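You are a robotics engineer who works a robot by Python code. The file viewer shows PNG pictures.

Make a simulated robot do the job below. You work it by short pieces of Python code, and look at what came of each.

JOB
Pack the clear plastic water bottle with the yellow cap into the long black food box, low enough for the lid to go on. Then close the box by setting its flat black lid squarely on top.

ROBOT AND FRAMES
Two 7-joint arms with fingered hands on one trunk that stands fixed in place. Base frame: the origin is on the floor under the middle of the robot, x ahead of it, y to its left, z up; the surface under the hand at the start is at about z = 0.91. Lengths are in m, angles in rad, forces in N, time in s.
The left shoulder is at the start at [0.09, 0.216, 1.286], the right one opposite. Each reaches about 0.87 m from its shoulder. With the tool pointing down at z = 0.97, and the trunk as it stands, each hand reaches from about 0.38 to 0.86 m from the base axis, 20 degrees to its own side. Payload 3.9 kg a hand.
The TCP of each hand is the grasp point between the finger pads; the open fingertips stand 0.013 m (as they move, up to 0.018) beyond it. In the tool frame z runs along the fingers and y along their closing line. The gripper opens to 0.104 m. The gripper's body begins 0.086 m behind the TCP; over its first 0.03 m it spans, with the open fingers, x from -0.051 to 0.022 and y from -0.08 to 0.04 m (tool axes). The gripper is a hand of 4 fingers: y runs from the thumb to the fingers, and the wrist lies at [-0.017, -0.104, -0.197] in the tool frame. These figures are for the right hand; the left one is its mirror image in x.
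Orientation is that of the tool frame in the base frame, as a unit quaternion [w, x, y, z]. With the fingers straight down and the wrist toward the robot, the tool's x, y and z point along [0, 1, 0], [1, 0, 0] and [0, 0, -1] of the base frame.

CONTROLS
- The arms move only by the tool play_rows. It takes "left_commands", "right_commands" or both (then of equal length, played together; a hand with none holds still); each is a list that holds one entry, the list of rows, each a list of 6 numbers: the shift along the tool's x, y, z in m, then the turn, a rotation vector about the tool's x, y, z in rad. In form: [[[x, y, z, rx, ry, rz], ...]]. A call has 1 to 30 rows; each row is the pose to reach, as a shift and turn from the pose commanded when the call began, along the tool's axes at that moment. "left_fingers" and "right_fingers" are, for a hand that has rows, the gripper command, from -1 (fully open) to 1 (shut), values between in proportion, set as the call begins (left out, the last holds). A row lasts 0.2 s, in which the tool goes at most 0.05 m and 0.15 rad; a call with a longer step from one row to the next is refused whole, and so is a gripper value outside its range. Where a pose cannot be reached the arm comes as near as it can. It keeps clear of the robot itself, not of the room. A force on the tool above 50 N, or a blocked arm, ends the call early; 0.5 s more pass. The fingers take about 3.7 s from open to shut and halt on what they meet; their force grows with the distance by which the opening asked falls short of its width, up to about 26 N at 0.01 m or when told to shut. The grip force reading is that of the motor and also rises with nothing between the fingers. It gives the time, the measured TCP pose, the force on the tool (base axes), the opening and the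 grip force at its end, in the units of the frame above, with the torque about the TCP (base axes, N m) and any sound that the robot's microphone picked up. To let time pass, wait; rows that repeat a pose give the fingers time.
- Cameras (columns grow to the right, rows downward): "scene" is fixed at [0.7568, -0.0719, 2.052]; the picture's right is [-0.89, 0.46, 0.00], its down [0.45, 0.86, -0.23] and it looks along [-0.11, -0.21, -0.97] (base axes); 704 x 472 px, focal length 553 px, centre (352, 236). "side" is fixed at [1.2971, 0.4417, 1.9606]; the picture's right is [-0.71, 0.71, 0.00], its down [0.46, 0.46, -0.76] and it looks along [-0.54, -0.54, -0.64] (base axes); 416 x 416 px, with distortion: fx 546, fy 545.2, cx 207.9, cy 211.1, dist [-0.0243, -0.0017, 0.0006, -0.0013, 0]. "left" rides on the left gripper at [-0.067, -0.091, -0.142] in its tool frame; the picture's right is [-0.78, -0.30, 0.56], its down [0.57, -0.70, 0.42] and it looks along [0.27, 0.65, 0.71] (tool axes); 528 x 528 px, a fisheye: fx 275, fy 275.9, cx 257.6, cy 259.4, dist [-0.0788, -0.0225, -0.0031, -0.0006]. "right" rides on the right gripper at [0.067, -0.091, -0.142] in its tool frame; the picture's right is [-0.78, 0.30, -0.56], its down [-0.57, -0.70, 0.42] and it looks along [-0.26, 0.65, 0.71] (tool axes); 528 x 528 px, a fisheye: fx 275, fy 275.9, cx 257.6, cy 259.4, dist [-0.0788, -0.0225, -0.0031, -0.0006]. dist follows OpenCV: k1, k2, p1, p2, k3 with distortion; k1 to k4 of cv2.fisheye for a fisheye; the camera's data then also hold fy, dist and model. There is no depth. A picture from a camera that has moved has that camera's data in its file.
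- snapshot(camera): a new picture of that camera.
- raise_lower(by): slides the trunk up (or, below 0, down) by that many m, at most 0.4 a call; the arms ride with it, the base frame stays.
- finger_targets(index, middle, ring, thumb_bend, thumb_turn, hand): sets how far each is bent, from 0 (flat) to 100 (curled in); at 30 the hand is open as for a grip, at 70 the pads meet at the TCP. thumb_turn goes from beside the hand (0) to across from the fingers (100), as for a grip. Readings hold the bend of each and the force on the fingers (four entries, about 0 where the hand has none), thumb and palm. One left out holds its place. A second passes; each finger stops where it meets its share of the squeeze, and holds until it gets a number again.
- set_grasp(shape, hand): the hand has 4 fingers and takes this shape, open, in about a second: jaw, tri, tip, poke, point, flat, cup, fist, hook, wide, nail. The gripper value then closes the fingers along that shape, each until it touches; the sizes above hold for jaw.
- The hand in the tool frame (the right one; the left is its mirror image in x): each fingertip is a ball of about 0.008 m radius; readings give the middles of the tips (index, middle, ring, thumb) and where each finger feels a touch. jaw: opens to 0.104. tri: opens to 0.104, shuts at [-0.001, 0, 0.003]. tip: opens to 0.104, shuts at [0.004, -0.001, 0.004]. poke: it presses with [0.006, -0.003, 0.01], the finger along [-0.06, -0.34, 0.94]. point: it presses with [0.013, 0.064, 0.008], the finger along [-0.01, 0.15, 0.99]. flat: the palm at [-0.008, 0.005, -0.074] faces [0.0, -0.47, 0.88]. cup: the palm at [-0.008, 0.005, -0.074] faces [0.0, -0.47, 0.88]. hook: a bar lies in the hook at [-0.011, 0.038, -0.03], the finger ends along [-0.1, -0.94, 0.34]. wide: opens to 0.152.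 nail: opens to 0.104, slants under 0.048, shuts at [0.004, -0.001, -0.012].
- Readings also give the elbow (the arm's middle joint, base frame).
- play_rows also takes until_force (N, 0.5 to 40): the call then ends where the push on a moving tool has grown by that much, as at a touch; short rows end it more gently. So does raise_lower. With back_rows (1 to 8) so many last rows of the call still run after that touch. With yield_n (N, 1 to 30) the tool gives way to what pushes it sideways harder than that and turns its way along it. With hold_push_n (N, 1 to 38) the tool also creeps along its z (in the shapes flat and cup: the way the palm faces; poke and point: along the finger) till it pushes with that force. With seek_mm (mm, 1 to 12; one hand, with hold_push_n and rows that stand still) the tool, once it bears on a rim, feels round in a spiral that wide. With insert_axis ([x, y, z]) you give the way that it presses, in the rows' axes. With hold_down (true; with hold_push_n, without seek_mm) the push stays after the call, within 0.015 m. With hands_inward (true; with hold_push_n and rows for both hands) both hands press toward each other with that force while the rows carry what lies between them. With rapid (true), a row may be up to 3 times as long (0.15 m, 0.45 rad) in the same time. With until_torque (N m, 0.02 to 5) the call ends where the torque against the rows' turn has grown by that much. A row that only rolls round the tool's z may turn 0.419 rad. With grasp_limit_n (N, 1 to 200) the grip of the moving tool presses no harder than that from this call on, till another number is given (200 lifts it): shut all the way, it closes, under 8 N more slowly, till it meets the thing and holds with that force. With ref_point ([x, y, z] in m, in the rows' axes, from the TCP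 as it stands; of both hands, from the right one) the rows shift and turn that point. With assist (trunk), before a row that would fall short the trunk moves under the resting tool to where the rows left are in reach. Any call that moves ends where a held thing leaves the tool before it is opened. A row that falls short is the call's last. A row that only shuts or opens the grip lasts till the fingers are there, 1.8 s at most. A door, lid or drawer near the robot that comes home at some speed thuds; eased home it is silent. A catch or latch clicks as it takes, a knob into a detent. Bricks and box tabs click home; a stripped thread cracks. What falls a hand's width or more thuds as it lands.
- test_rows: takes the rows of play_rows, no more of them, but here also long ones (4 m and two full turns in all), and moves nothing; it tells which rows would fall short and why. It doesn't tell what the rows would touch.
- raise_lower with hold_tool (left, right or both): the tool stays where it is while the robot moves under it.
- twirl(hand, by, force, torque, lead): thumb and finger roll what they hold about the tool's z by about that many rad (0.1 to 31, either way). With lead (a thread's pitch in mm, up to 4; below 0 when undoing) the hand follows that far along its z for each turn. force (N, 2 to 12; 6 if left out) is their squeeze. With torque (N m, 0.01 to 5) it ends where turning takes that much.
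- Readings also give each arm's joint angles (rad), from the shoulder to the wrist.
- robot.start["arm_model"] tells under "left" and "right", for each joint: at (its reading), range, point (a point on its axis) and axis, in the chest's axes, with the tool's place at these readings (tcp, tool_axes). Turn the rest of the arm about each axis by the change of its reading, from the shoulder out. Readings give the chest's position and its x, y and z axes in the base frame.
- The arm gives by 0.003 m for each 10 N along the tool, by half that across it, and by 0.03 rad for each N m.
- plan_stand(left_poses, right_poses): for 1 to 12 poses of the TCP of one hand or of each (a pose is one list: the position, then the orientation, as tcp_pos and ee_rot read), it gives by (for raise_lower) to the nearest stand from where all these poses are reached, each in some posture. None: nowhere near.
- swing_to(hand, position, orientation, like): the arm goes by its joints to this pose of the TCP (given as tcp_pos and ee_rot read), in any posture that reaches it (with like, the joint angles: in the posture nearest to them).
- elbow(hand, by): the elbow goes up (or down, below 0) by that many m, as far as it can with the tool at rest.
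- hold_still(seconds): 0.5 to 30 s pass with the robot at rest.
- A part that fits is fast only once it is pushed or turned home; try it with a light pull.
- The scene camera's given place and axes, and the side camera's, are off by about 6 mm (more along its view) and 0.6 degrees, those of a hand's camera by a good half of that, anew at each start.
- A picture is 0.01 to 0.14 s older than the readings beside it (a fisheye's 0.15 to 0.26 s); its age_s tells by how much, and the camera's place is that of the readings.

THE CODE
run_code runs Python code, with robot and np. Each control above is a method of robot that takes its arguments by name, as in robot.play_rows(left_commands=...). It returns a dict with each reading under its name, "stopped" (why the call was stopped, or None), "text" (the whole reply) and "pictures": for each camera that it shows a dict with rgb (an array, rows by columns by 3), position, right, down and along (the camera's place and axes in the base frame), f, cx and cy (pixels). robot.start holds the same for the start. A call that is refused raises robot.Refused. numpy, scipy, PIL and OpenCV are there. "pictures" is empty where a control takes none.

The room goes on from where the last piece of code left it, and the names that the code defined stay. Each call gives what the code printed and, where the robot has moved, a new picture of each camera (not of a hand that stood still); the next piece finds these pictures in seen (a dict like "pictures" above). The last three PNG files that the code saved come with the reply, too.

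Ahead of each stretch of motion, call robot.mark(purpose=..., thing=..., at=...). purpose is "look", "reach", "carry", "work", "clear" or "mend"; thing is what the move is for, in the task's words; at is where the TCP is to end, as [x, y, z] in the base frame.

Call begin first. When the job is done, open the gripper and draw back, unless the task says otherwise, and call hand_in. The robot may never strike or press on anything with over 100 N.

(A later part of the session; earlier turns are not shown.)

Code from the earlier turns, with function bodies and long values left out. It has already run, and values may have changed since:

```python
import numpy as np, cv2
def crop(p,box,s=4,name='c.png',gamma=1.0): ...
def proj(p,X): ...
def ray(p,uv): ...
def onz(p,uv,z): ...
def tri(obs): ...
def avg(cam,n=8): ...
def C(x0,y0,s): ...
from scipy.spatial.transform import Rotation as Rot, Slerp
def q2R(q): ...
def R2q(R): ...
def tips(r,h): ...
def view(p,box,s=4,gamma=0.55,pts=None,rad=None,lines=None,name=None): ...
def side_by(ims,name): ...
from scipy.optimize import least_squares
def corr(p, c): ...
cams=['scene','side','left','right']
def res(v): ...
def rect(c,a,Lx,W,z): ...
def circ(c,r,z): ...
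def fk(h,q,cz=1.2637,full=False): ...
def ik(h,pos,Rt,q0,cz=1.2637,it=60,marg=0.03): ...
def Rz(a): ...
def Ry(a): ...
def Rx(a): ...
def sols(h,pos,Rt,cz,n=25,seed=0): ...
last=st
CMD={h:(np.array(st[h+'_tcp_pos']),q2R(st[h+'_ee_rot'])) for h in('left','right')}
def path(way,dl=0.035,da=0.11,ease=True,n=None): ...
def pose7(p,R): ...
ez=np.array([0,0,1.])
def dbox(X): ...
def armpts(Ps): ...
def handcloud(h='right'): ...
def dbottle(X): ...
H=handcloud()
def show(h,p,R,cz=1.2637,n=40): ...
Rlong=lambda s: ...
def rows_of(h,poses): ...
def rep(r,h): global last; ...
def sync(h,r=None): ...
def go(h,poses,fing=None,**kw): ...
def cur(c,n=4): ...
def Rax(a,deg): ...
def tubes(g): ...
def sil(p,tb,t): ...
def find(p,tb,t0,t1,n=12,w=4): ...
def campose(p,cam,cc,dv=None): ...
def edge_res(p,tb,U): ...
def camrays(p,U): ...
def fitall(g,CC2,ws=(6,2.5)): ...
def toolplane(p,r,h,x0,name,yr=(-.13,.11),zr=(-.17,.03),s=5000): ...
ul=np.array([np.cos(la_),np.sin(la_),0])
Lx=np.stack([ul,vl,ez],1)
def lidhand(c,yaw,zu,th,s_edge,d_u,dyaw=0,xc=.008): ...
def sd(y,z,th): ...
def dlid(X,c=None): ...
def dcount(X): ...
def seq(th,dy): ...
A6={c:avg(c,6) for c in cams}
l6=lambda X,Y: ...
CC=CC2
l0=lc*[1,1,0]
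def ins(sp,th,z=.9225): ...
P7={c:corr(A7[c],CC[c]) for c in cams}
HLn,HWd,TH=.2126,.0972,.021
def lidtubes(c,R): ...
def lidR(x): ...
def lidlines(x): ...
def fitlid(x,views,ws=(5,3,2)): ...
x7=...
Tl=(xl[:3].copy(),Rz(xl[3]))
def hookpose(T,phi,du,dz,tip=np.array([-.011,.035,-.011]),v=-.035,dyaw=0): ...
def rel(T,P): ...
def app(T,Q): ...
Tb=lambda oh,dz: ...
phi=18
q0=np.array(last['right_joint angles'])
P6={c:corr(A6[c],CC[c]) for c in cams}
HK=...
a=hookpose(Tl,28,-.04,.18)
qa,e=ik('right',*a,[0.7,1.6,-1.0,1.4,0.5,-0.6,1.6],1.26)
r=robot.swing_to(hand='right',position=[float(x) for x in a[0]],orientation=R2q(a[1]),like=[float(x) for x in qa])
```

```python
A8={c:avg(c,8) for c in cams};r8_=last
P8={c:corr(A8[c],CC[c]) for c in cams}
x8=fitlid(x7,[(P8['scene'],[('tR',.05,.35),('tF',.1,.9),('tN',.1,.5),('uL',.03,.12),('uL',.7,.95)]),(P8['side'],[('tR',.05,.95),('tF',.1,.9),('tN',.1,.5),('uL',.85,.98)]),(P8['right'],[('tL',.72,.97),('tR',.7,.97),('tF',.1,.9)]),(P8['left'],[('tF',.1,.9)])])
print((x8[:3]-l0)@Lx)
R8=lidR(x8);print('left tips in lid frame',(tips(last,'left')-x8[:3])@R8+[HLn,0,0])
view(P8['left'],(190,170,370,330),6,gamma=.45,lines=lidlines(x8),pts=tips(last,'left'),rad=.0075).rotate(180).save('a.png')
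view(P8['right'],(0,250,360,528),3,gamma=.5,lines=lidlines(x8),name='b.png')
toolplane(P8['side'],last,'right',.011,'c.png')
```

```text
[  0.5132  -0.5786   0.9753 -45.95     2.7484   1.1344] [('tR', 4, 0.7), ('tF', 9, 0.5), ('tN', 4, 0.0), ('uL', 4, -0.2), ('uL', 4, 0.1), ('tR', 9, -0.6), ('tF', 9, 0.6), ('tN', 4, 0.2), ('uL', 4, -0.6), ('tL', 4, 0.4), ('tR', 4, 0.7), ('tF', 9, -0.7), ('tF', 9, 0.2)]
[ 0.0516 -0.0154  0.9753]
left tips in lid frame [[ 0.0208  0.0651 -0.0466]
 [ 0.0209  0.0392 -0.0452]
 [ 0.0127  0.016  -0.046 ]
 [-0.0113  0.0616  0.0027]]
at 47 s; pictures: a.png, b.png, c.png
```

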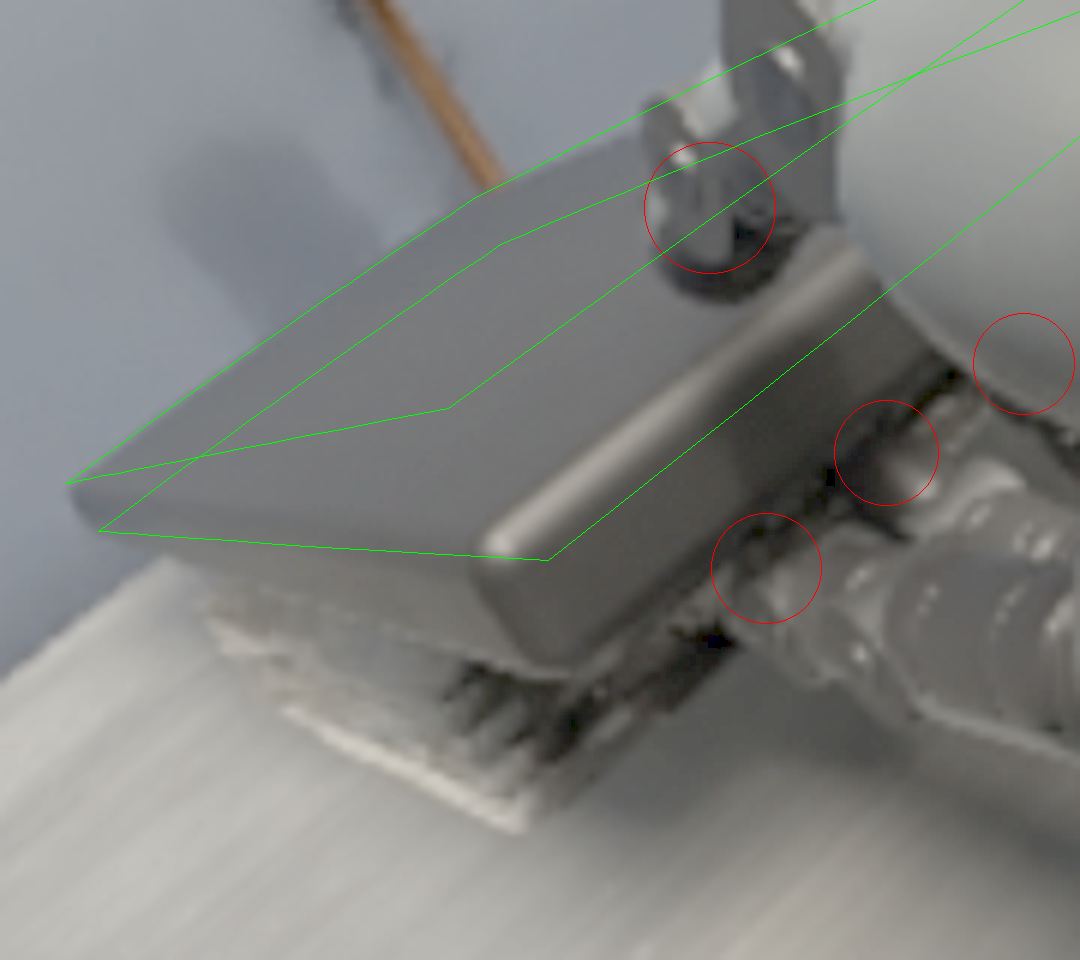

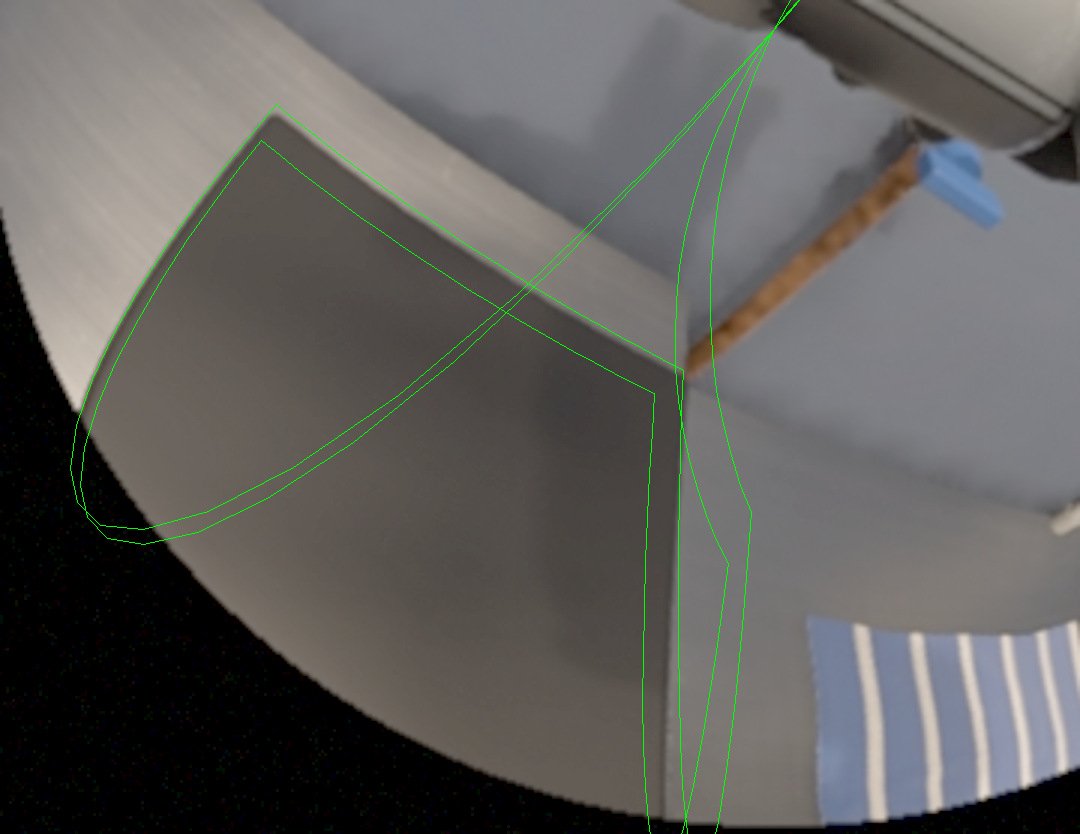

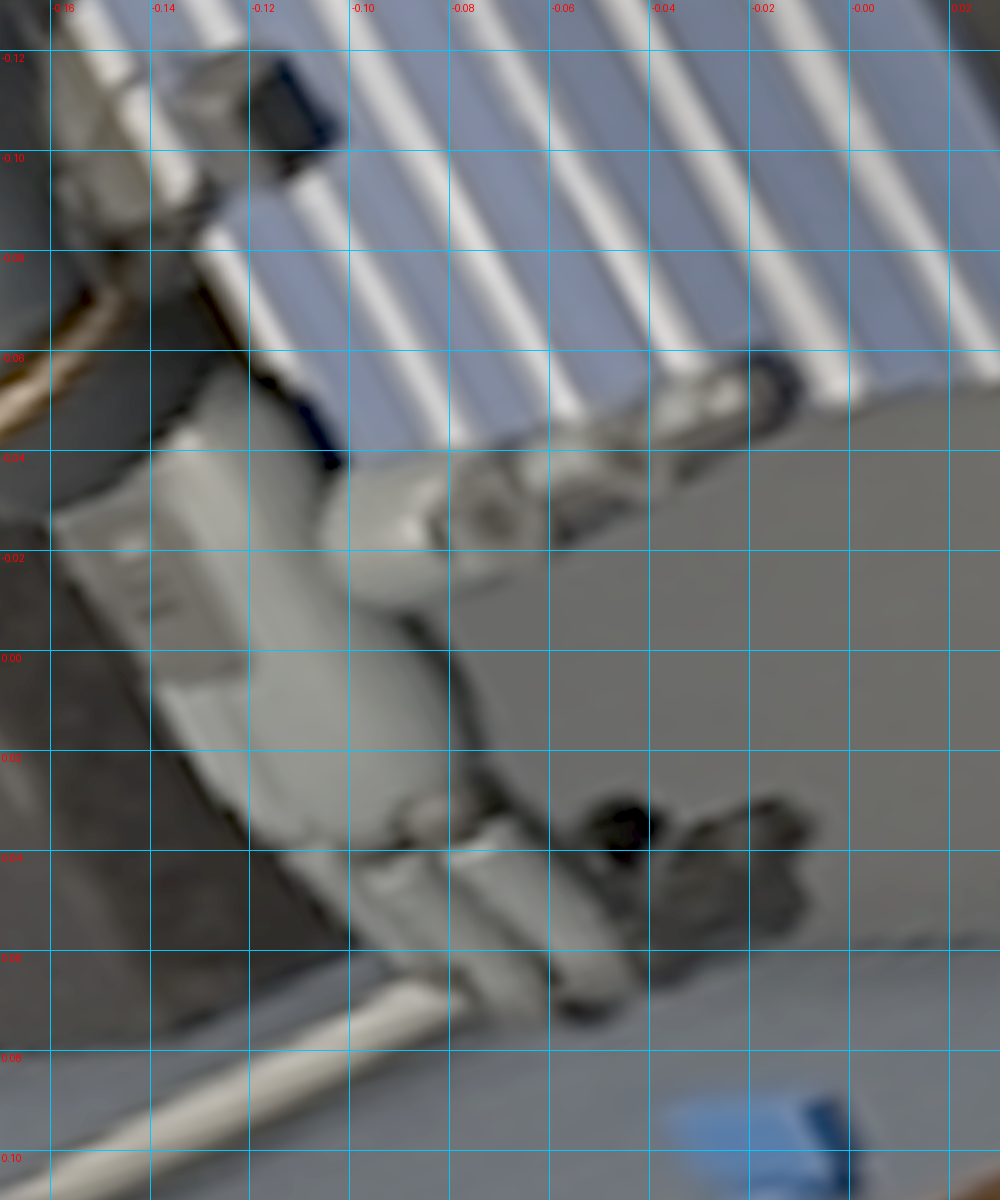

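```python
def fitlid(x,views,points=(),ws=(5,3,2),prior=None):
    x=np.array(x,float);x0=x.copy()
    def rp(x): return np.concatenate([np.zeros(0)]+[(proj(p,x[:3]+lidR(x)@np.array(q))[0]-uv)*w for p,q,uv,w in points]+([(x-x0)/np.array(prior)] if prior is not None else []))
    for wv in ws:
        TB=lidtubes(x[:3],lidR(x));OB=[]
        for p,es in views:
            for n,t0,t1 in es:
                U=find(p,TB[n],t0,t1,max(4,int(12*(t1-t0))),wv)
                if len(U):OB.append((p,n,camrays(p,U)))
        def rs(x):
            TB=lidtubes(x[:3],lidR(x));return np.concatenate([edge_res(p,TB[n],Dd) for p,n,Dd in OB]+[rp(x)])
        o=least_squares(rs,x,loss='soft_l1',f_scale=1.,x_scale=[.001]*3+[.3]*3);x=o.x
    TB=lidtubes(x[:3],lidR(x))
    print(x,[(n,len(Dd),round(float(np.median(edge_res(p,TB[n],Dd))),1)) for p,n,Dd in OB],rp(x).round(1))
    return x
lr=lambda box,s:(lambda X,Y:C(box[0],box[1],s)((box[2]-box[0])*s-X,(box[3]-box[1])*s-Y))
l8=lr((190,170,370,330),6)
NLt=[-HLn+.001,HWd-.0025,-.001]
x8=fitlid([.5135,-.578,.971,-46.5,.7,0],[(P8['scene'],[('tR',.05,.35),('tF',.1,.9),('tN',.1,.5),('uL',.03,.12),('uL',.7,.95)]),(P8['side'],[('tR',.05,.95),('tF',.1,.9),('tN',.1,.5),('uL',.85,.98)]),(P8['right'],[('tL',.72,.97),('tR',.7,.97),('tF',.1,.9)]),(P8['left'],[('tF',.1,.9)])],[(P8['left'],NLt,l8(497,545),2)],ws=(3,2))
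print((x8[:3]-l0)@Lx)
R8=lidR(x8);print('left tips in lid frame',(tips(last,'left')-x8[:3])@R8+[HLn,0,0])
print('far end',x8[:3]+R8@np.array([HLn,-.035,-TH]))
view(P8['left'],(190,170,370,330),6,gamma=.45,lines=lidlines(x8),pts=tips(last,'left'),rad=.0075).rotate(180).save('a.png')
```

```text
[  0.5148  -0.5762   0.9696 -46.8624   0.9367  -0.5104] [('tR', 4, 0.1), ('tF', 9, 0.5), ('tN', 4, -0.4), ('uL', 4, -0.7), ('uL', 4, -0.2), ('tR', 10, 0.4), ('tF', 9, 0.6), ('tN', 4, -0.1), ('uL', 4, -1.2), ('tL', 4, 1.1), ('tR', 4, 0.5), ('tF', 9, -1.0), ('tF', 9, -0.1)] [0.  0.4]
[ 0.0509 -0.0126  0.9696]
left tips in lid frame [[ 0.0191  0.0604 -0.0329]
 [ 0.0196  0.0346 -0.0323]
 [ 0.0118  0.0112 -0.0334]
 [-0.0114  0.0551  0.0173]]
far end [ 0.6342 -0.7551  0.9454]
at 47 s; pictures: a.png
```

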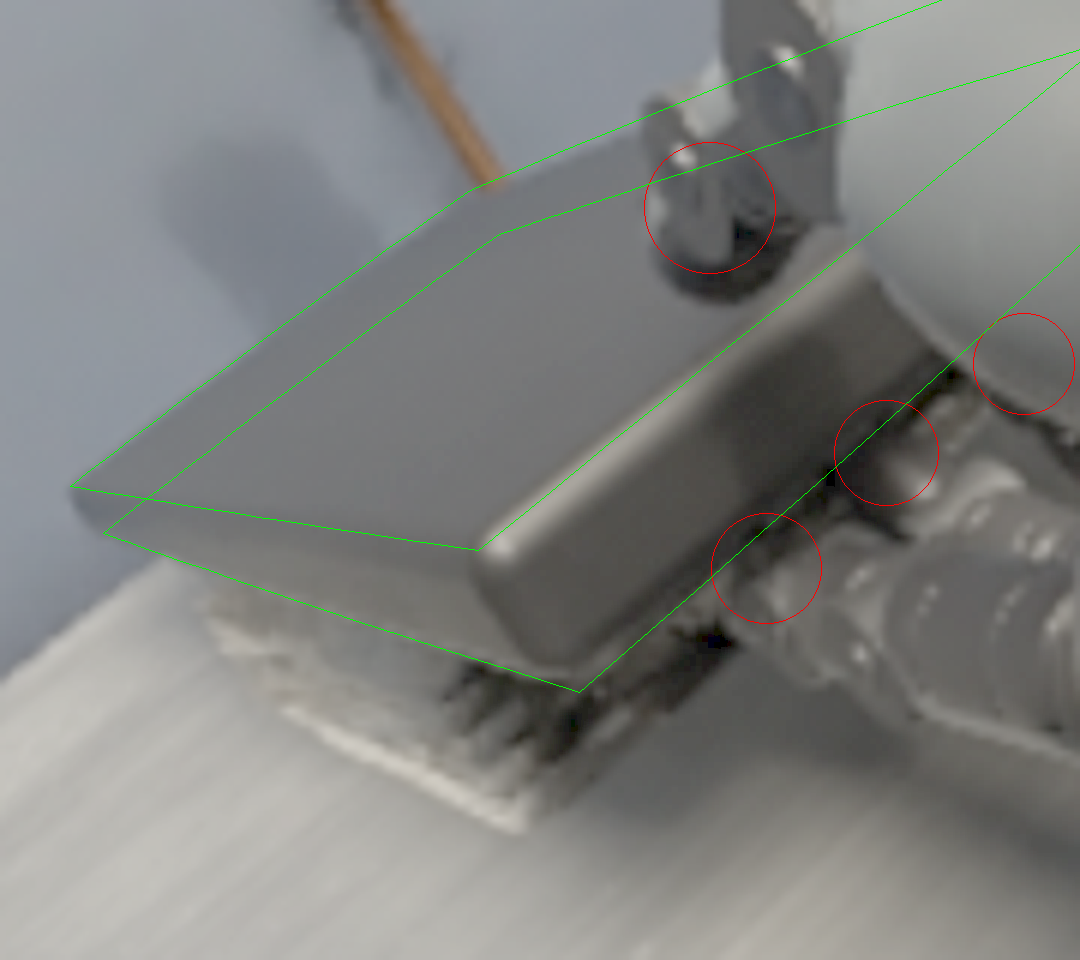

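```python
Tl=(np.array([.5148,-.5762,.9675]),Rz(-46.9))   # level frame at the far end's height
tipR=np.array([-.0118,.0327,-.0155]);phi=14
hp=lambda T,du,dz,ph=phi:hookpose(T,ph,du,dz,tip=tipR)
ppr=path([CMD['right'],hp(Tl,.012,.085,18),hp(Tl,.022,.025),hp(Tl,.02,-.0135)],dl=.025)
for p,R in ppr: print(((p+R@tipR-Tl[0])@Tl[1]-[HLn,0,-TH]).round(4),round(((1.549-((p+HK[:,:3]@R.T)@[1,-1,0]))/2**.5-HK[:,3]).min(),3))
c=hp(Tl,-.019,-.0135);Tl2=(Tl[0]-Tl[1][:,0]*.012,Tl[1])
Qr=rel(Tl2,c);Ql=rel((Tl2[0]+ez*.006,Tl2[1]),CMD['left'])
Ts=[(Tl2[0]+ez*.11,Tl2[1]),Tb(.075,.04),Tb(.075,0)]
wr=ppr+[c]+[app(T,Qr) for T in Ts]+[hp(Tb(.075,0),.014,-.0135),hp(Tb(.075,0),.014,.05)]
wl=[CMD['left']]*(len(ppr)+1)+[app(T,Ql) for T in Ts];wl+=[wl[-1]]*2
t=robot.test_rows(right_commands=[rows_of('right',wr)],left_commands=[rows_of('left',wl)])['text'];print(t)
if t.startswith('every row'):
    r=robot.finger_targets(thumb_bend=100,hand='left');rep(r,'left')
    r=go('right',ppr)
    print({k:v for k,v in r.items() if k.startswith('left_f') or k in('left_bend','left_touch')})
    print('left tips in lid frame',(tips(last,'left')-x8[:3])@R8+[HLn,0,0])
```

```text
[-0.0416 -0.0374  0.1789] 0.123
[-0.0316 -0.0369  0.1649] 0.112
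[-0.0181 -0.0362  0.145 ] 0.098
[-0.0057 -0.0356  0.1244] 0.085
[ 0.0051 -0.0352  0.1029] 0.074
[ 0.0134 -0.035   0.0804] 0.066
[ 0.019  -0.0349  0.0572] 0.059
[ 0.0217 -0.035   0.0338] 0.056
[ 0.0217 -0.035   0.0108] 0.055
[ 0.0206 -0.035  -0.0055] 0.057
[ 0.02   -0.035  -0.0135] 0.057
every row is in reach
left fingertips at the last pose, as now bent (base frame): [[0.518, -0.157, 1.008], [0.508, -0.18, 1.008], [0.489, -0.198, 1.007], [0.489, -0.148, 1.058]]
right fingertips at the last pose, as now bent (base frame): [[0.853, -0.405, 1.073], [0.847, -0.426, 1.068], [0.831, -0.442, 1.072], [0.813, -0.277, 1.123]]
stopped: None
time_s: 48.8
left_tcp_pos: [0.3983, -0.3786, 1.0045]
left_ee_rot: [-0.258, 0.159, -0.504, 0.809]
left_ft_force: [-0.4, 0.8, -1.4]
left_mean force: [0.21, 0.21, -0.87]
left_ft_torque: [0.02, 0.02, -0.03]
left_width: 0.0285
left_grip_force: 0.6
left_shape: fingers
left_bend: [24.0, 22.0, 22.0, 98.0, 100.0]
left_finger forces: [0.7, 0.1, 0.0, 0.0, 0.1, 0.1]
left_fingertips: [[-0.0125, 0.0673, -0.0012], [0.0117, 0.0721, 0.0006], [0.0359, 0.0707, -0.0038], [-0.0109, 0.0351, -0.0291]]
left_touch: [[-0.0141, 0.0644, 0.0041], -, -, -]
left_joint angles: [1.038, -0.112, -1.758, 1.269, -0.658, -0.799, -1.204]
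left_elbow: [0.3022, 0.1254, 1.1014]
trunk travel left (down, up): [-0.712, 0.228]
chest position: [0.0005, -0.0004, 1.2603]
chest axes: [[1.0, 0.0, -0.0002], [0.0, 1.0, 0.0004], [0.0002, -0.0004, 1.0]]
stopped: None
time_s: 51.5
right_tcp_pos: [0.6398, -0.7418, 0.9098]
right_ee_rot: [0.115, 0.923, 0.365, 0.045]
right_ft_force: [0.4, -0.4, 0.2]
right_ft_torque: [-0.01, 0.01, 0.0]
right_width: 0.1277
right_grip_force: 0.1
right_shape: fingers
right_bend: [59.0, 53.0, 58.0, 0.0, 0.0]
right_finger forces: [0.0, 0.0, 0.1, 0.0, 0.0, 0.0]
right_fingertips: [[0.0096, 0.0343, -0.0163], [-0.0114, 0.0374, -0.0093], [-0.0331, 0.031, -0.0146], [0.1074, -0.0432, -0.0874]]
right_joint angles: [0.805, 1.04, -1.15, 0.508, 0.941, -0.398, 0.984]
right_elbow: [0.2614, -0.4314, 1.1686]
right joints allow a turn about the tool's z of: [0.349, 0.0]
trunk travel left (down, up): [-0.712, 0.228]
chest position: [0.0006, -0.0003, 1.2603]
chest axes: [[1.0, 0.0, -0.0004], [0.0, 1.0, 0.0002], [0.0004, -0.0002, 1.0]]
err [ 0.0021 -0.0003 -0.0002] [-0.0029 -0.0016  0.0008]
{'left_ft_force': [-0.2, 0.2, -0.9], 'left_ft_torque': [-0.01, 0.04, 0.01], 'left_bend': [21.0, 21.0, 22.0, 98.0, 100.0], 'left_finger forces': [0.6, 0.0, 0.1, 0.0, 0.0, 0.0], 'left_fingertips': [[-0.0148, 0.0709, -0.0026], [0.011, 0.0753, -0.0001], [0.0359, 0.0707, -0.0038], [-0.0109, 0.0351, -0.0291]], 'left_touch': [[-0.0141, 0.0678, 0.0025], None, None, None]}
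left tips in lid frame [[ 0.0201  0.0612 -0.0325]
 [ 0.0206  0.0351 -0.0356]
 [ 0.0118  0.0112 -0.0335]
 [-0.02    0.0627 -0.0126]]
at 51 s; pictures: scene, right, left, side
```

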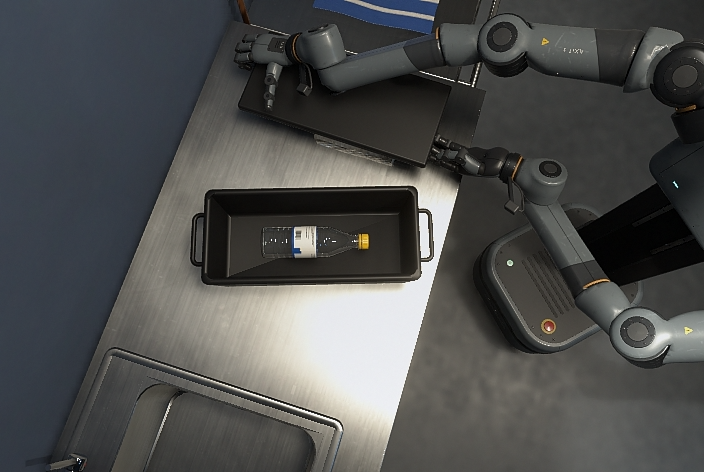

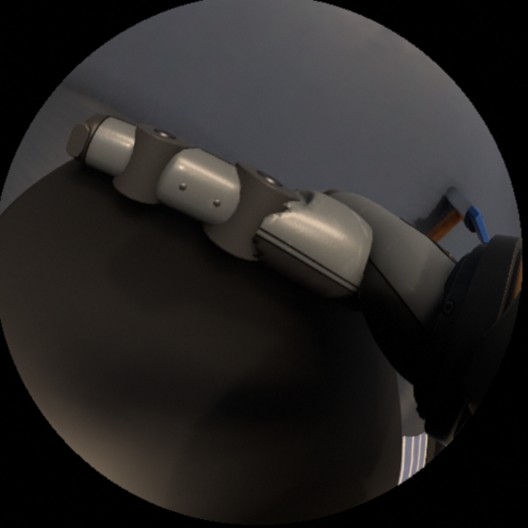

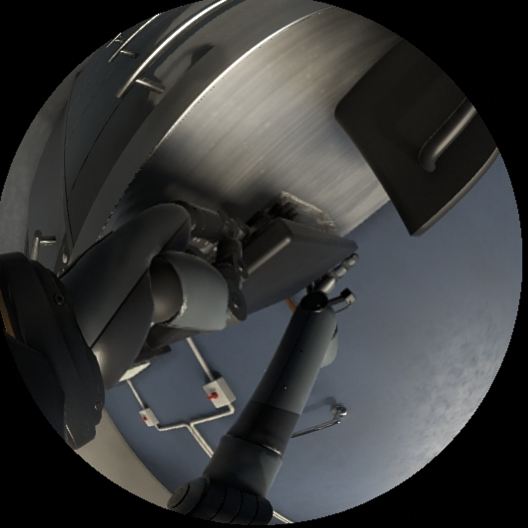

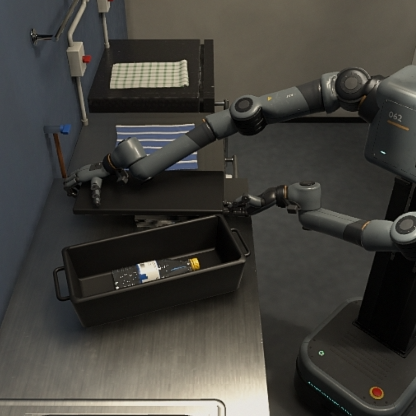

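```python
ppr=[hp(Tl,du,-.0135) for du in np.linspace(.02,-.021,10)[1:]]
robot.mark(purpose='reach',thing='flat black lid (hook under its far end)',at=[float(x) for x in ppr[-1][0]])
r=go('right',ppr,until_force=6)
def other(r,h): print({k:v for k,v in r.items() if k.startswith(h+'_f') or k in(h+'_bend',h+'_touch',h+'_mean force',h+'_tcp_pos')})
other(r,'left')
A9={c:avg(c,8) for c in cams};P9={c:corr(A9[c],CC[c]) for c in cams}
x9=fitlid([*(x8[:2]-Tl[1][:2,0]*.01),.971,-46.9,.5,0],[(P9['scene'],[('tF',.7,.95),('tN',.1,.5),('uL',.03,.12),('uL',.7,.95)]),(P9['side'],[('tR',.05,.3),('tF',.7,.95),('tN',.1,.5),('uL',.85,.98)])],ws=(6,3,2),prior=[1,1,.001,5,.3,.3])
R9=lidR(x9);print((x9[:3]-l0)@Lx);print('left',(tips(last,'left')-x9[:3])@R9+[HLn,0,0]);print('right',(tips(last,'right')-x9[:3])@R9-[HLn,0,0])
view(P9['left'],(190,170,370,330),6,gamma=.45,lines=lidlines(x9),pts=tips(last,'left'),rad=.0075).rotate(180).save('a.png')
side_by([view(P9['scene'],(215,10,500,200),3,lines=lidlines(x9)),view(P9['side'],(50,130,270,250),4,lines=lidlines(x9))],'c.png')
```

```text
stopped: None
time_s: 53.8
right_tcp_pos: [0.6108, -0.7148, 0.9118]
right_ee_rot: [0.112, 0.924, 0.363, 0.046]
right_ft_force: [3.0, -3.8, 1.8]
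right_ft_torque: [0.19, 0.1, -0.02]
right_width: 0.1284
right_grip_force: 2.6
right_shape: fingers
right_bend: [58.0, 53.0, 58.0, 0.0, 0.0]
right_finger forces: [3.9, 0.1, 1.5, 0.0, 0.0, 0.0]
right_fingertips: [[0.0109, 0.0357, -0.0159], [-0.0114, 0.0374, -0.0093], [-0.0336, 0.0323, -0.015], [0.1074, -0.0432, -0.0874]]
right_touch: [[0.013, 0.0465, -0.0469], -, [-0.0351, 0.0453, -0.0475], -]
right_joint angles: [0.588, 1.276, -1.037, 0.979, 0.613, -0.511, 1.379]
right_elbow: [0.1954, -0.4795, 1.1893]
right joints allow a turn about the tool's z of: [0.873, -0.349]
trunk travel left (down, up): [-0.712, 0.228]
chest position: [0.0002, -0.0002, 1.2603]
chest axes: [[1.0, 0.0, 0.0], [0.0, 1.0, 0.0001], [0.0, -0.0001, 1.0]]
err [ 0.0011 -0.0033  0.0018] [ 0.0037 -0.0016 -0.0031]
{'left_tcp_pos': [0.3972, -0.3783, 1.0021], 'left_ft_force': [-2.1, 3.9, 0.9], 'left_ft_torque': [0.23, 0.14, 0.06], 'left_bend': [22.0, 22.0, 22.0, 99.0, 100.0], 'left_finger forces': [0.9, 0.1, 0.1, 0.1, 5.0, 0.1], 'left_fingertips': [[-0.0148, 0.0709, -0.0026], [0.011, 0.0726, 0.001], [0.0359, 0.0707, -0.0038], [-0.0113, 0.0359, -0.0299]], 'left_touch': [[-0.0136, 0.0647, -0.0009], None, None, [-0.017, 0.0413, -0.021]]}
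[  0.5005  -0.5745   0.9704 -47.3213   0.522   -0.0066] [('tF', 4, -0.2), ('tN', 4, -0.6), ('uL', 4, 0.0), ('uL', 4, -0.3), ('tR', 4, -0.6), ('tF', 3, 0.1), ('tN', 4, 0.2), ('uL', 4, 1.0)] [-0.  -0.  -0.6 -0.1  0.1 -0. ]
[ 0.0397 -0.0215  0.9704]
left [[ 0.029   0.0682 -0.0348]
 [ 0.0296  0.0421 -0.0349]
 [ 0.0213  0.0181 -0.0354]
 [-0.0111  0.0699 -0.0157]]
right [[-0.0036 -0.003  -0.0327]
 [-0.0002 -0.0253 -0.0387]
 [-0.0065 -0.0476 -0.0346]
 [-0.0982  0.0929  0.0173]]
at 54 s; pictures: scene, right, side, a.png, c.png
```

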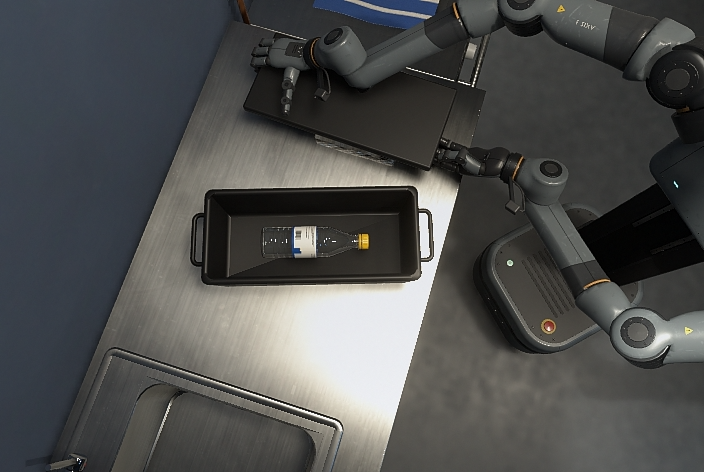

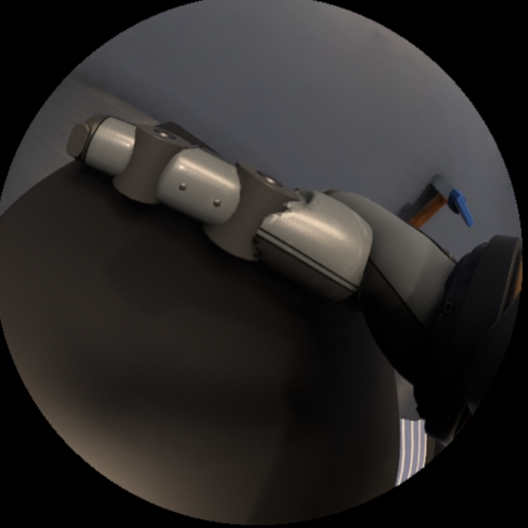

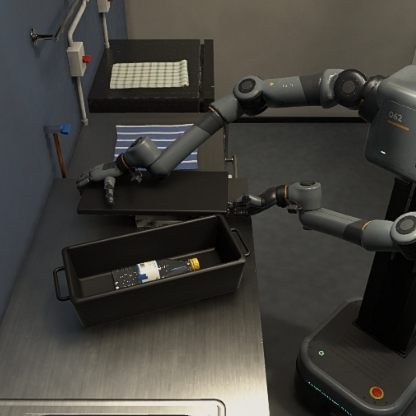

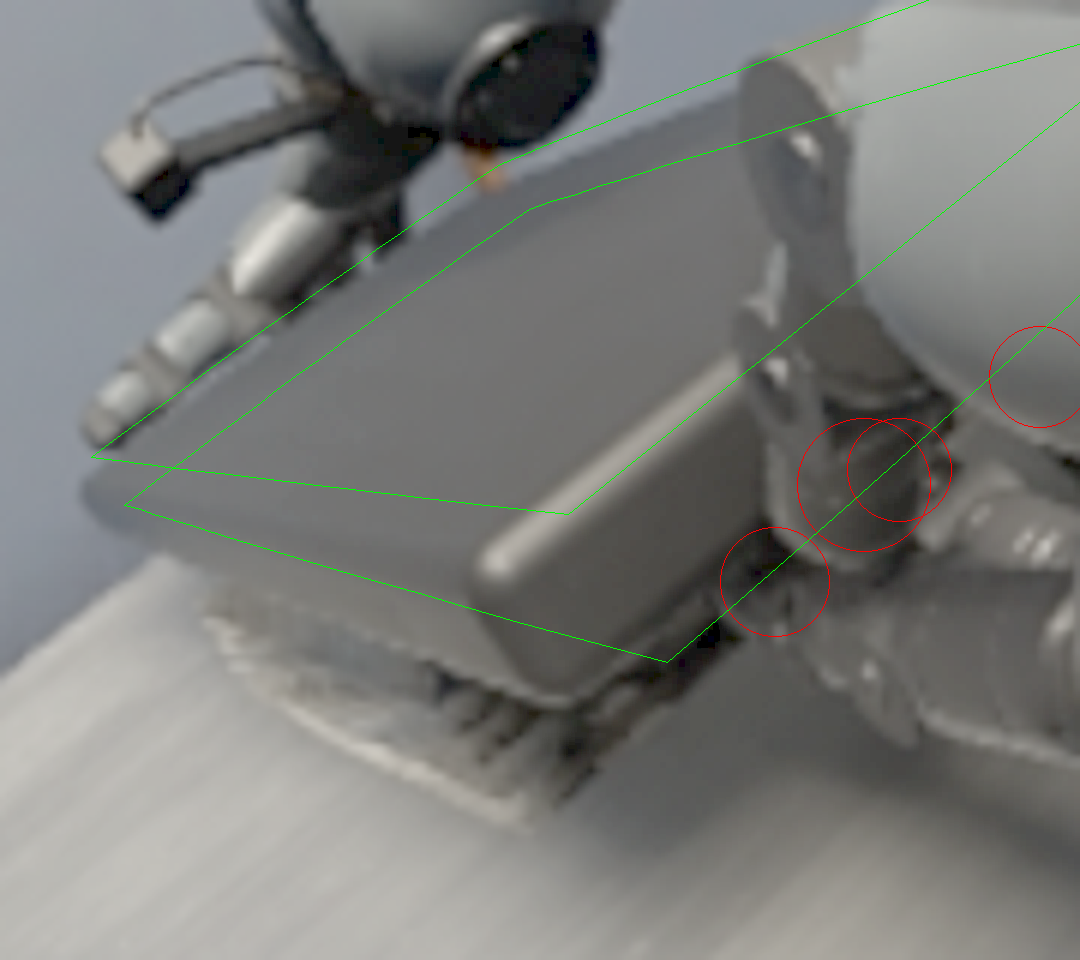

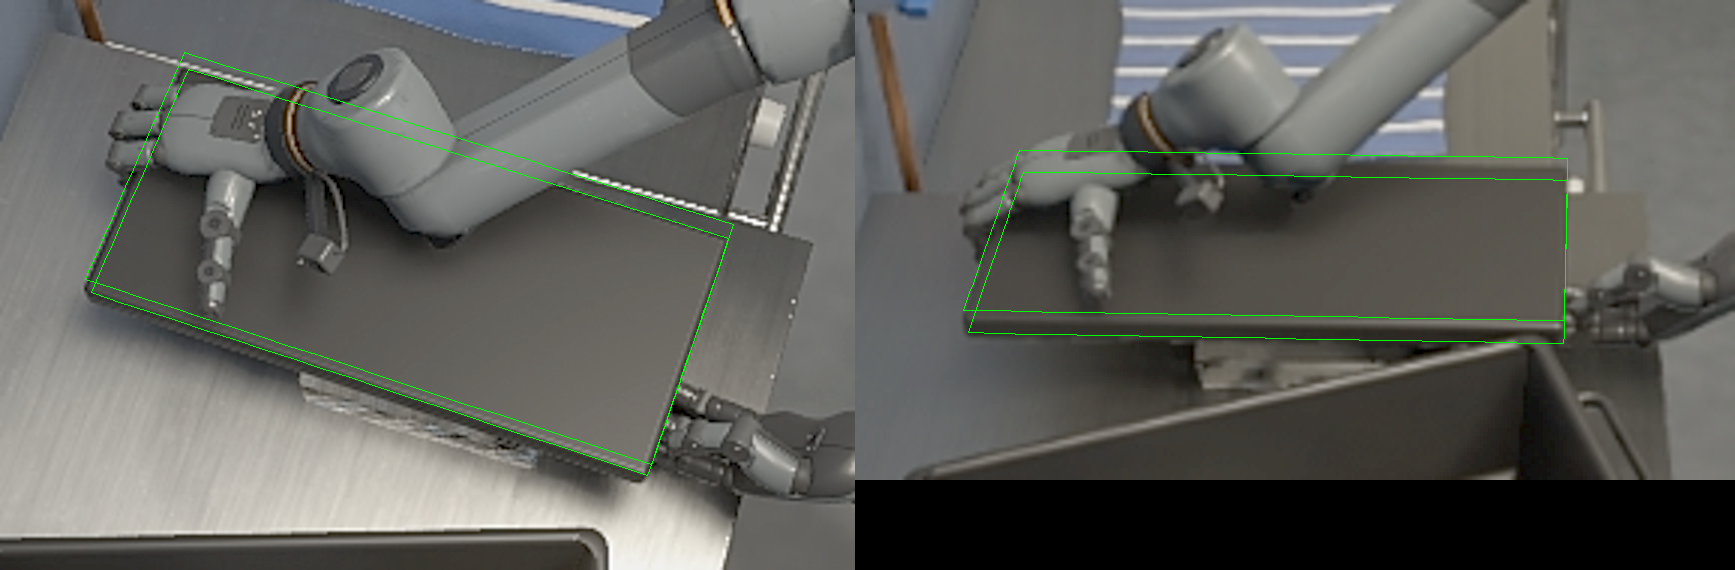

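```python
s9=C(215,10,3)
FLt=[HLn-.001,HWd-.001,-.001];NLs=[-HLn+.001,HWd-.001,-.001];NRt=[-HLn+.001,-HWd+.001,-.001];FRt=[HLn-.001,-HWd+.001,-.001]
x9=fitlid([*(x8[:2]-Tl[1][:2,0]*.011),.970,-46.9,.5,0],[(P9['scene'],[('tF',.7,.95),('tN',.1,.5),('uL',.03,.12),('uL',.7,.95)]),(P9['side'],[('tR',.05,.3),('tF',.7,.95),('tN',.1,.5),('uL',.85,.98)])],[(P9['left'],NLt,l8(497,565),2),(P9['scene'],FLt,s9(86,286),1),(P9['scene'],NLs,s9(646,473),1),(P9['scene'],NRt,s9(729,235),1)],ws=(2,2),prior=[1,1,.002,5,.5,.5])
R9=lidR(x9);print((x9[:3]-l0)@Lx);print('left',(tips(last,'left')-x9[:3])@R9+[HLn,0,0]);print('right',(tips(last,'right')-x9[:3])@R9-[HLn,0,0])
def touches(r,h,x):
    R=q2R(r[h+'_ee_rot']);return [None if t is None else ((np.array(r[h+'_tcp_pos'])+R@np.array(t)-x[:3])@lidR(x)).round(4) for t in r.get(h+'_touch',[])]
print(touches(last,'left',x9),touches(last,'right',x9))
view(P9['left'],(190,170,370,330),6,gamma=.45,lines=lidlines(x9),pts=tips(last,'left'),rad=.0075).rotate(180).save('a.png')
```

```text
[  0.5068  -0.5684   0.9706 -48.0952   0.7984  -0.127 ] [('tF', 4, -0.3), ('tN', 4, -0.1), ('uL', 4, -0.5), ('uL', 4, 0.5), ('tR', 3, -0.0), ('tF', 4, -0.0), ('tN', 4, -0.0), ('uL', 4, -0.3)] [-0.4  0.5 -0.9  0.1 -0.7  1.5  0.2  1.6 -0.  -0.   0.3 -0.2  0.6 -0.3]
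[ 0.0399 -0.0127  0.9706]
left [[ 0.0286  0.057  -0.0358]
 [ 0.0295  0.0309 -0.0359]
 [ 0.0215  0.0068 -0.0365]
 [-0.0117  0.0581 -0.0169]]
right [[-0.0031 -0.009  -0.0319]
 [ 0.0006 -0.0312 -0.038 ]
 [-0.0054 -0.0535 -0.0339]
 [-0.0993  0.0856  0.0178]]
[array([-0.1854,  0.0559, -0.0295]), None, None, array([-0.2133,  0.0625, -0.0176])] [array([ 0.212 , -0.007 ,  0.0009]), None, array([ 0.2115, -0.0551,  0.0009]), None]
at 54 s; pictures: a.png
```

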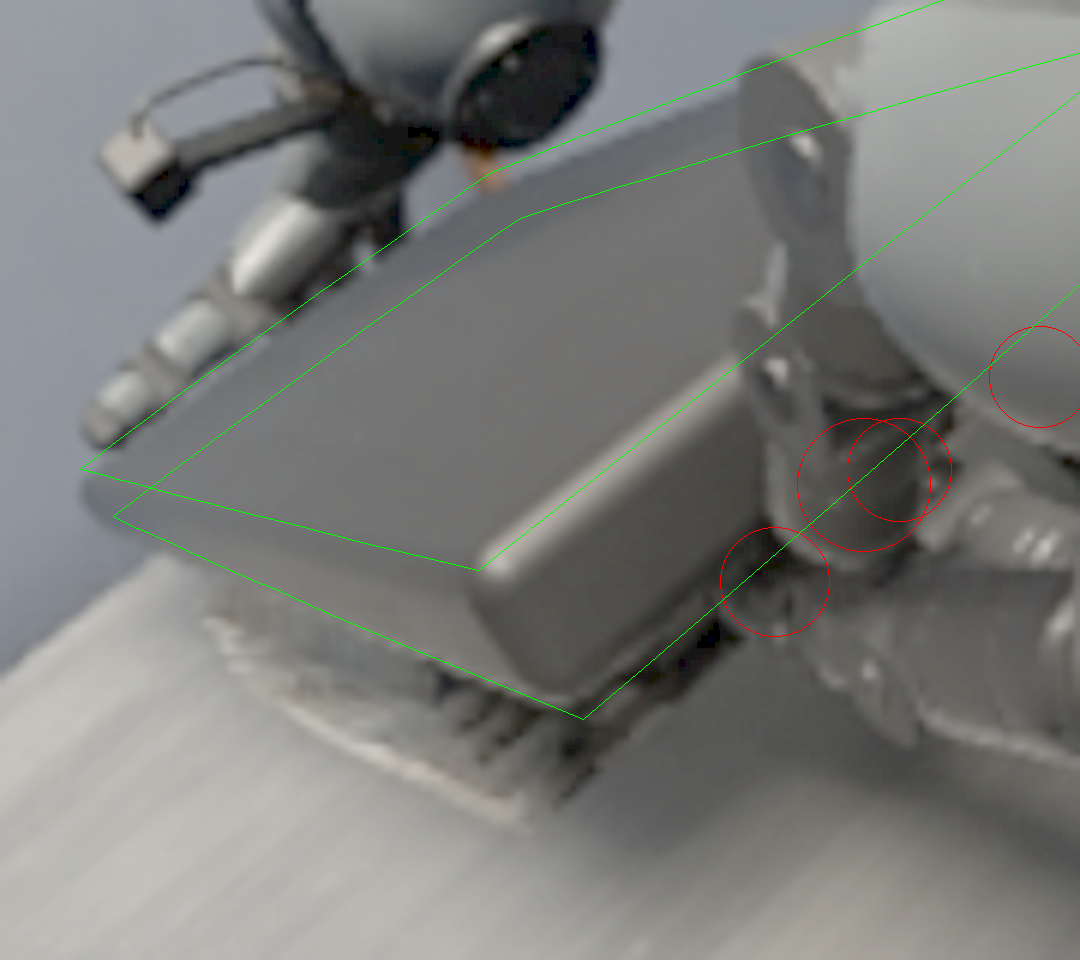

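```python
def go2(pl,pr,**kw):
    r=robot.play_rows(left_commands=[rows_of('left',pl)],right_commands=[rows_of('right',pr)],**kw);rep(r,'both')
    for h,ps in(('left',pl),('right',pr)):
        p,R=np.array(r[h+'_tcp_pos']),q2R(r[h+'_ee_rot'])
        print(h,'err',p-ps[-1][0],Rot.from_matrix(R@ps[-1][1].T).as_rotvec())
        if r['stopped']: sync(h,r)
        else: CMD[h]=ps[-1]
    return r
def test2(pl,pr): return [l[:300] for l in robot.test_rows(left_commands=[rows_of('left',pl)],right_commands=[rows_of('right',pr)])['text'].split('\n') if 'fingertips' not in l]
T0=(x9[:3].copy(),Rz(x9[3]))
Ql=rel(T0,CMD['left']);Qr0=rel(T0,CMD['right'])
cpt=np.array([.212,-.031,-.002])
def Qr_(s):
    dR=Ry(5*s);return cpt+dR@(Qr0[0]-cpt)+np.array([-.0015,0,.005])*s,dR@Qr0[1]
print((Qr_(1)[0]+np.array(last['right_fingertips'])@Qr_(1)[1].T))
Qr=Qr_(1)
zs=[.001,.003,.007,.013,.021,.030,.038,.044,.047];ss=[.2,.45,.7,.9,1,1,1,1,1]
pl=[app((T0[0]+ez*z,T0[1]),Ql) for z in zs];pr=[app((T0[0]+ez*z,T0[1]),Qr_(s)) for z,s in zip(zs,ss)]
Ts=[(T0[0]+ez*.125,T0[1]),Tb(.075,.05),Tb(.075,0)]
ex=app(Tb(.05,-.005),Qr)
t=test2(pl+[app(T,Ql) for T in Ts+[Ts[-1]]*2],pr+[app(T,Qr) for T in Ts]+[ex,(ex[0]+ez*.06,ex[1])]);print(t)
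if t[0].startswith('every row'):
    robot.mark(purpose='carry',thing='flat black lid onto the food box',at=[float(x) for x in app(Ts[-1],Qr)[0]])
    r=go2(pl,pr)
    Tc=(T0[0]+ez*zs[-1],T0[1])
```

```text
[[ 0.2012 -0.0075 -0.0308]
 [ 0.2044 -0.0297 -0.0371]
 [ 0.1989 -0.0521 -0.0323]
 [ 0.1101  0.087   0.0276]]
['every row is in reach']
stopped: None
time_s: 56.1
left_tcp_pos: [0.3991, -0.3784, 1.0467]
left_ee_rot: [-0.259, 0.162, -0.51, 0.804]
left_ft_force: [-3.4, 5.9, -2.1]
left_ft_torque: [0.41, 0.15, 0.13]
left_width: 0.0319
left_grip_force: 5.0
left_shape: fingers
left_bend: [19.0, 22.0, 22.0, 99.0, 99.0]
left_finger forces: [0.2, 2.1, 0.5, 0.0, 6.5, 0.0]
left_fingertips: [[-0.0142, 0.0722, -0.004], [0.0104, 0.0739, 0.0003], [0.0359, 0.0707, -0.0038], [-0.013, 0.0362, -0.0324]]
left_touch: [-, [0.0109, 0.0679, 0.0034], [0.0361, 0.0648, -0.0008], [-0.0192, 0.0424, -0.0246]]
left_joint angles: [1.1, -0.073, -1.696, 1.415, -0.511, -0.855, -1.347]
left_elbow: [0.3172, 0.126, 1.1162]
right_tcp_pos: [0.6061, -0.7078, 0.9646]
right_ee_rot: [0.071, 0.928, 0.365, 0.027]
right_ft_force: [2.9, -6.9, -2.8]
right_ft_torque: [0.22, 0.19, -0.05]
right_width: 0.1289
right_grip_force: 3.7
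right_shape: fingers
right_bend: [57.0, 53.0, 56.0, 0.0, 0.0]
right_finger forces: [5.9, 0.1, 2.0, 0.0, 0.0, 0.1]
right_fingertips: [[0.0108, 0.0358, -0.0153], [-0.0114, 0.0374, -0.0093], [-0.0336, 0.0326, -0.0152], [0.1074, -0.0432, -0.0874]]
right_touch: [[0.012, 0.044, -0.0244], -, [-0.0338, 0.0418, -0.0242], -]
right_joint angles: [0.681, 1.415, -1.068, 1.122, 0.902, -0.639, 1.171]
right_elbow: [0.1883, -0.4936, 1.2342]
left joints allow a turn about the tool's z of: [0.524, -0.698]
right joints allow a turn about the tool's z of: [1.047, -0.349]
trunk travel left (down, up): [-0.712, 0.228]
chest position: [0.0007, -0.0012, 1.2606]
chest axes: [[1.0, 0.0, -0.0006], [0.0, 1.0, 0.0008], [0.0006, -0.0008, 1.0]]
left err [ 0.0006  0.0013 -0.0049] [0.0193 0.0092 0.0101]
right err [ 0.0008 -0.0011 -0.0009] [ 0.0013  0.006  -0.0028]
at 56 s; pictures: scene, right, left, side
```

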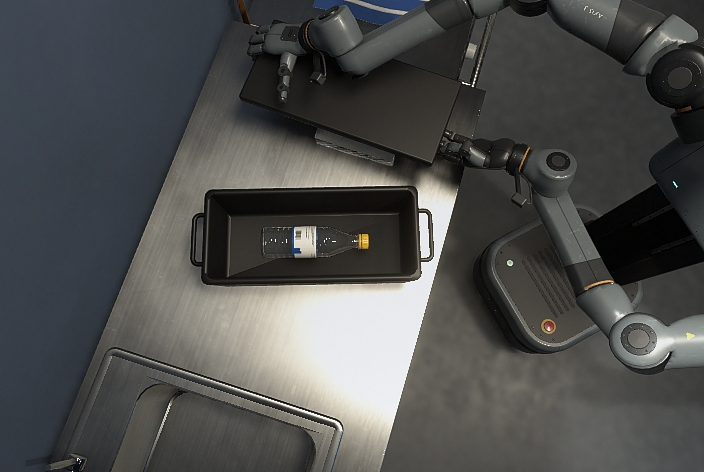

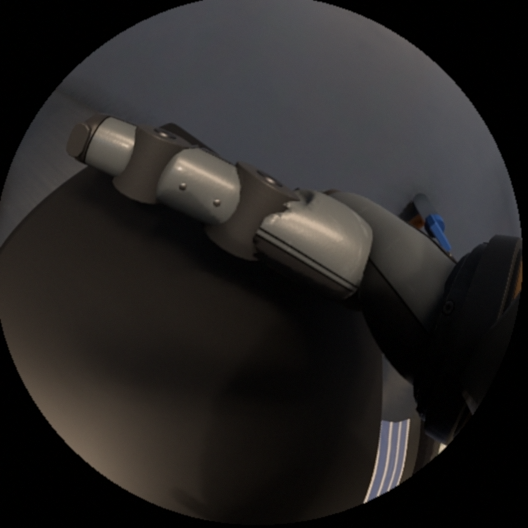

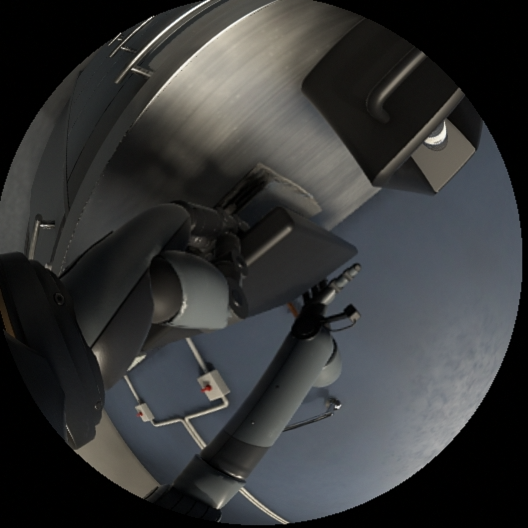

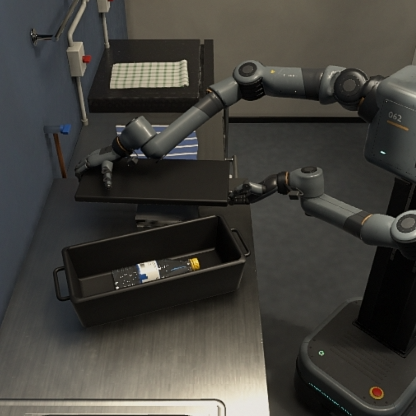

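```python
A10={c:avg(c,8) for c in cams};P10={c:corr(A10[c],CC[c]) for c in cams}
xg=x9+[0,0,.045,0,-.6,0]
view(P10['left'],(190,170,370,330),6,gamma=.45,lines=lidlines(xg),pts=tips(last,'left'),rad=.0075).rotate(180).save('a.png')
view(P10['scene'],(215,10,500,200),5,name='b.png')
view(P10['side'],(50,130,270,250),6,name='c.png')
```

```text
at 56 s; pictures: a.png, b.png, c.png
```

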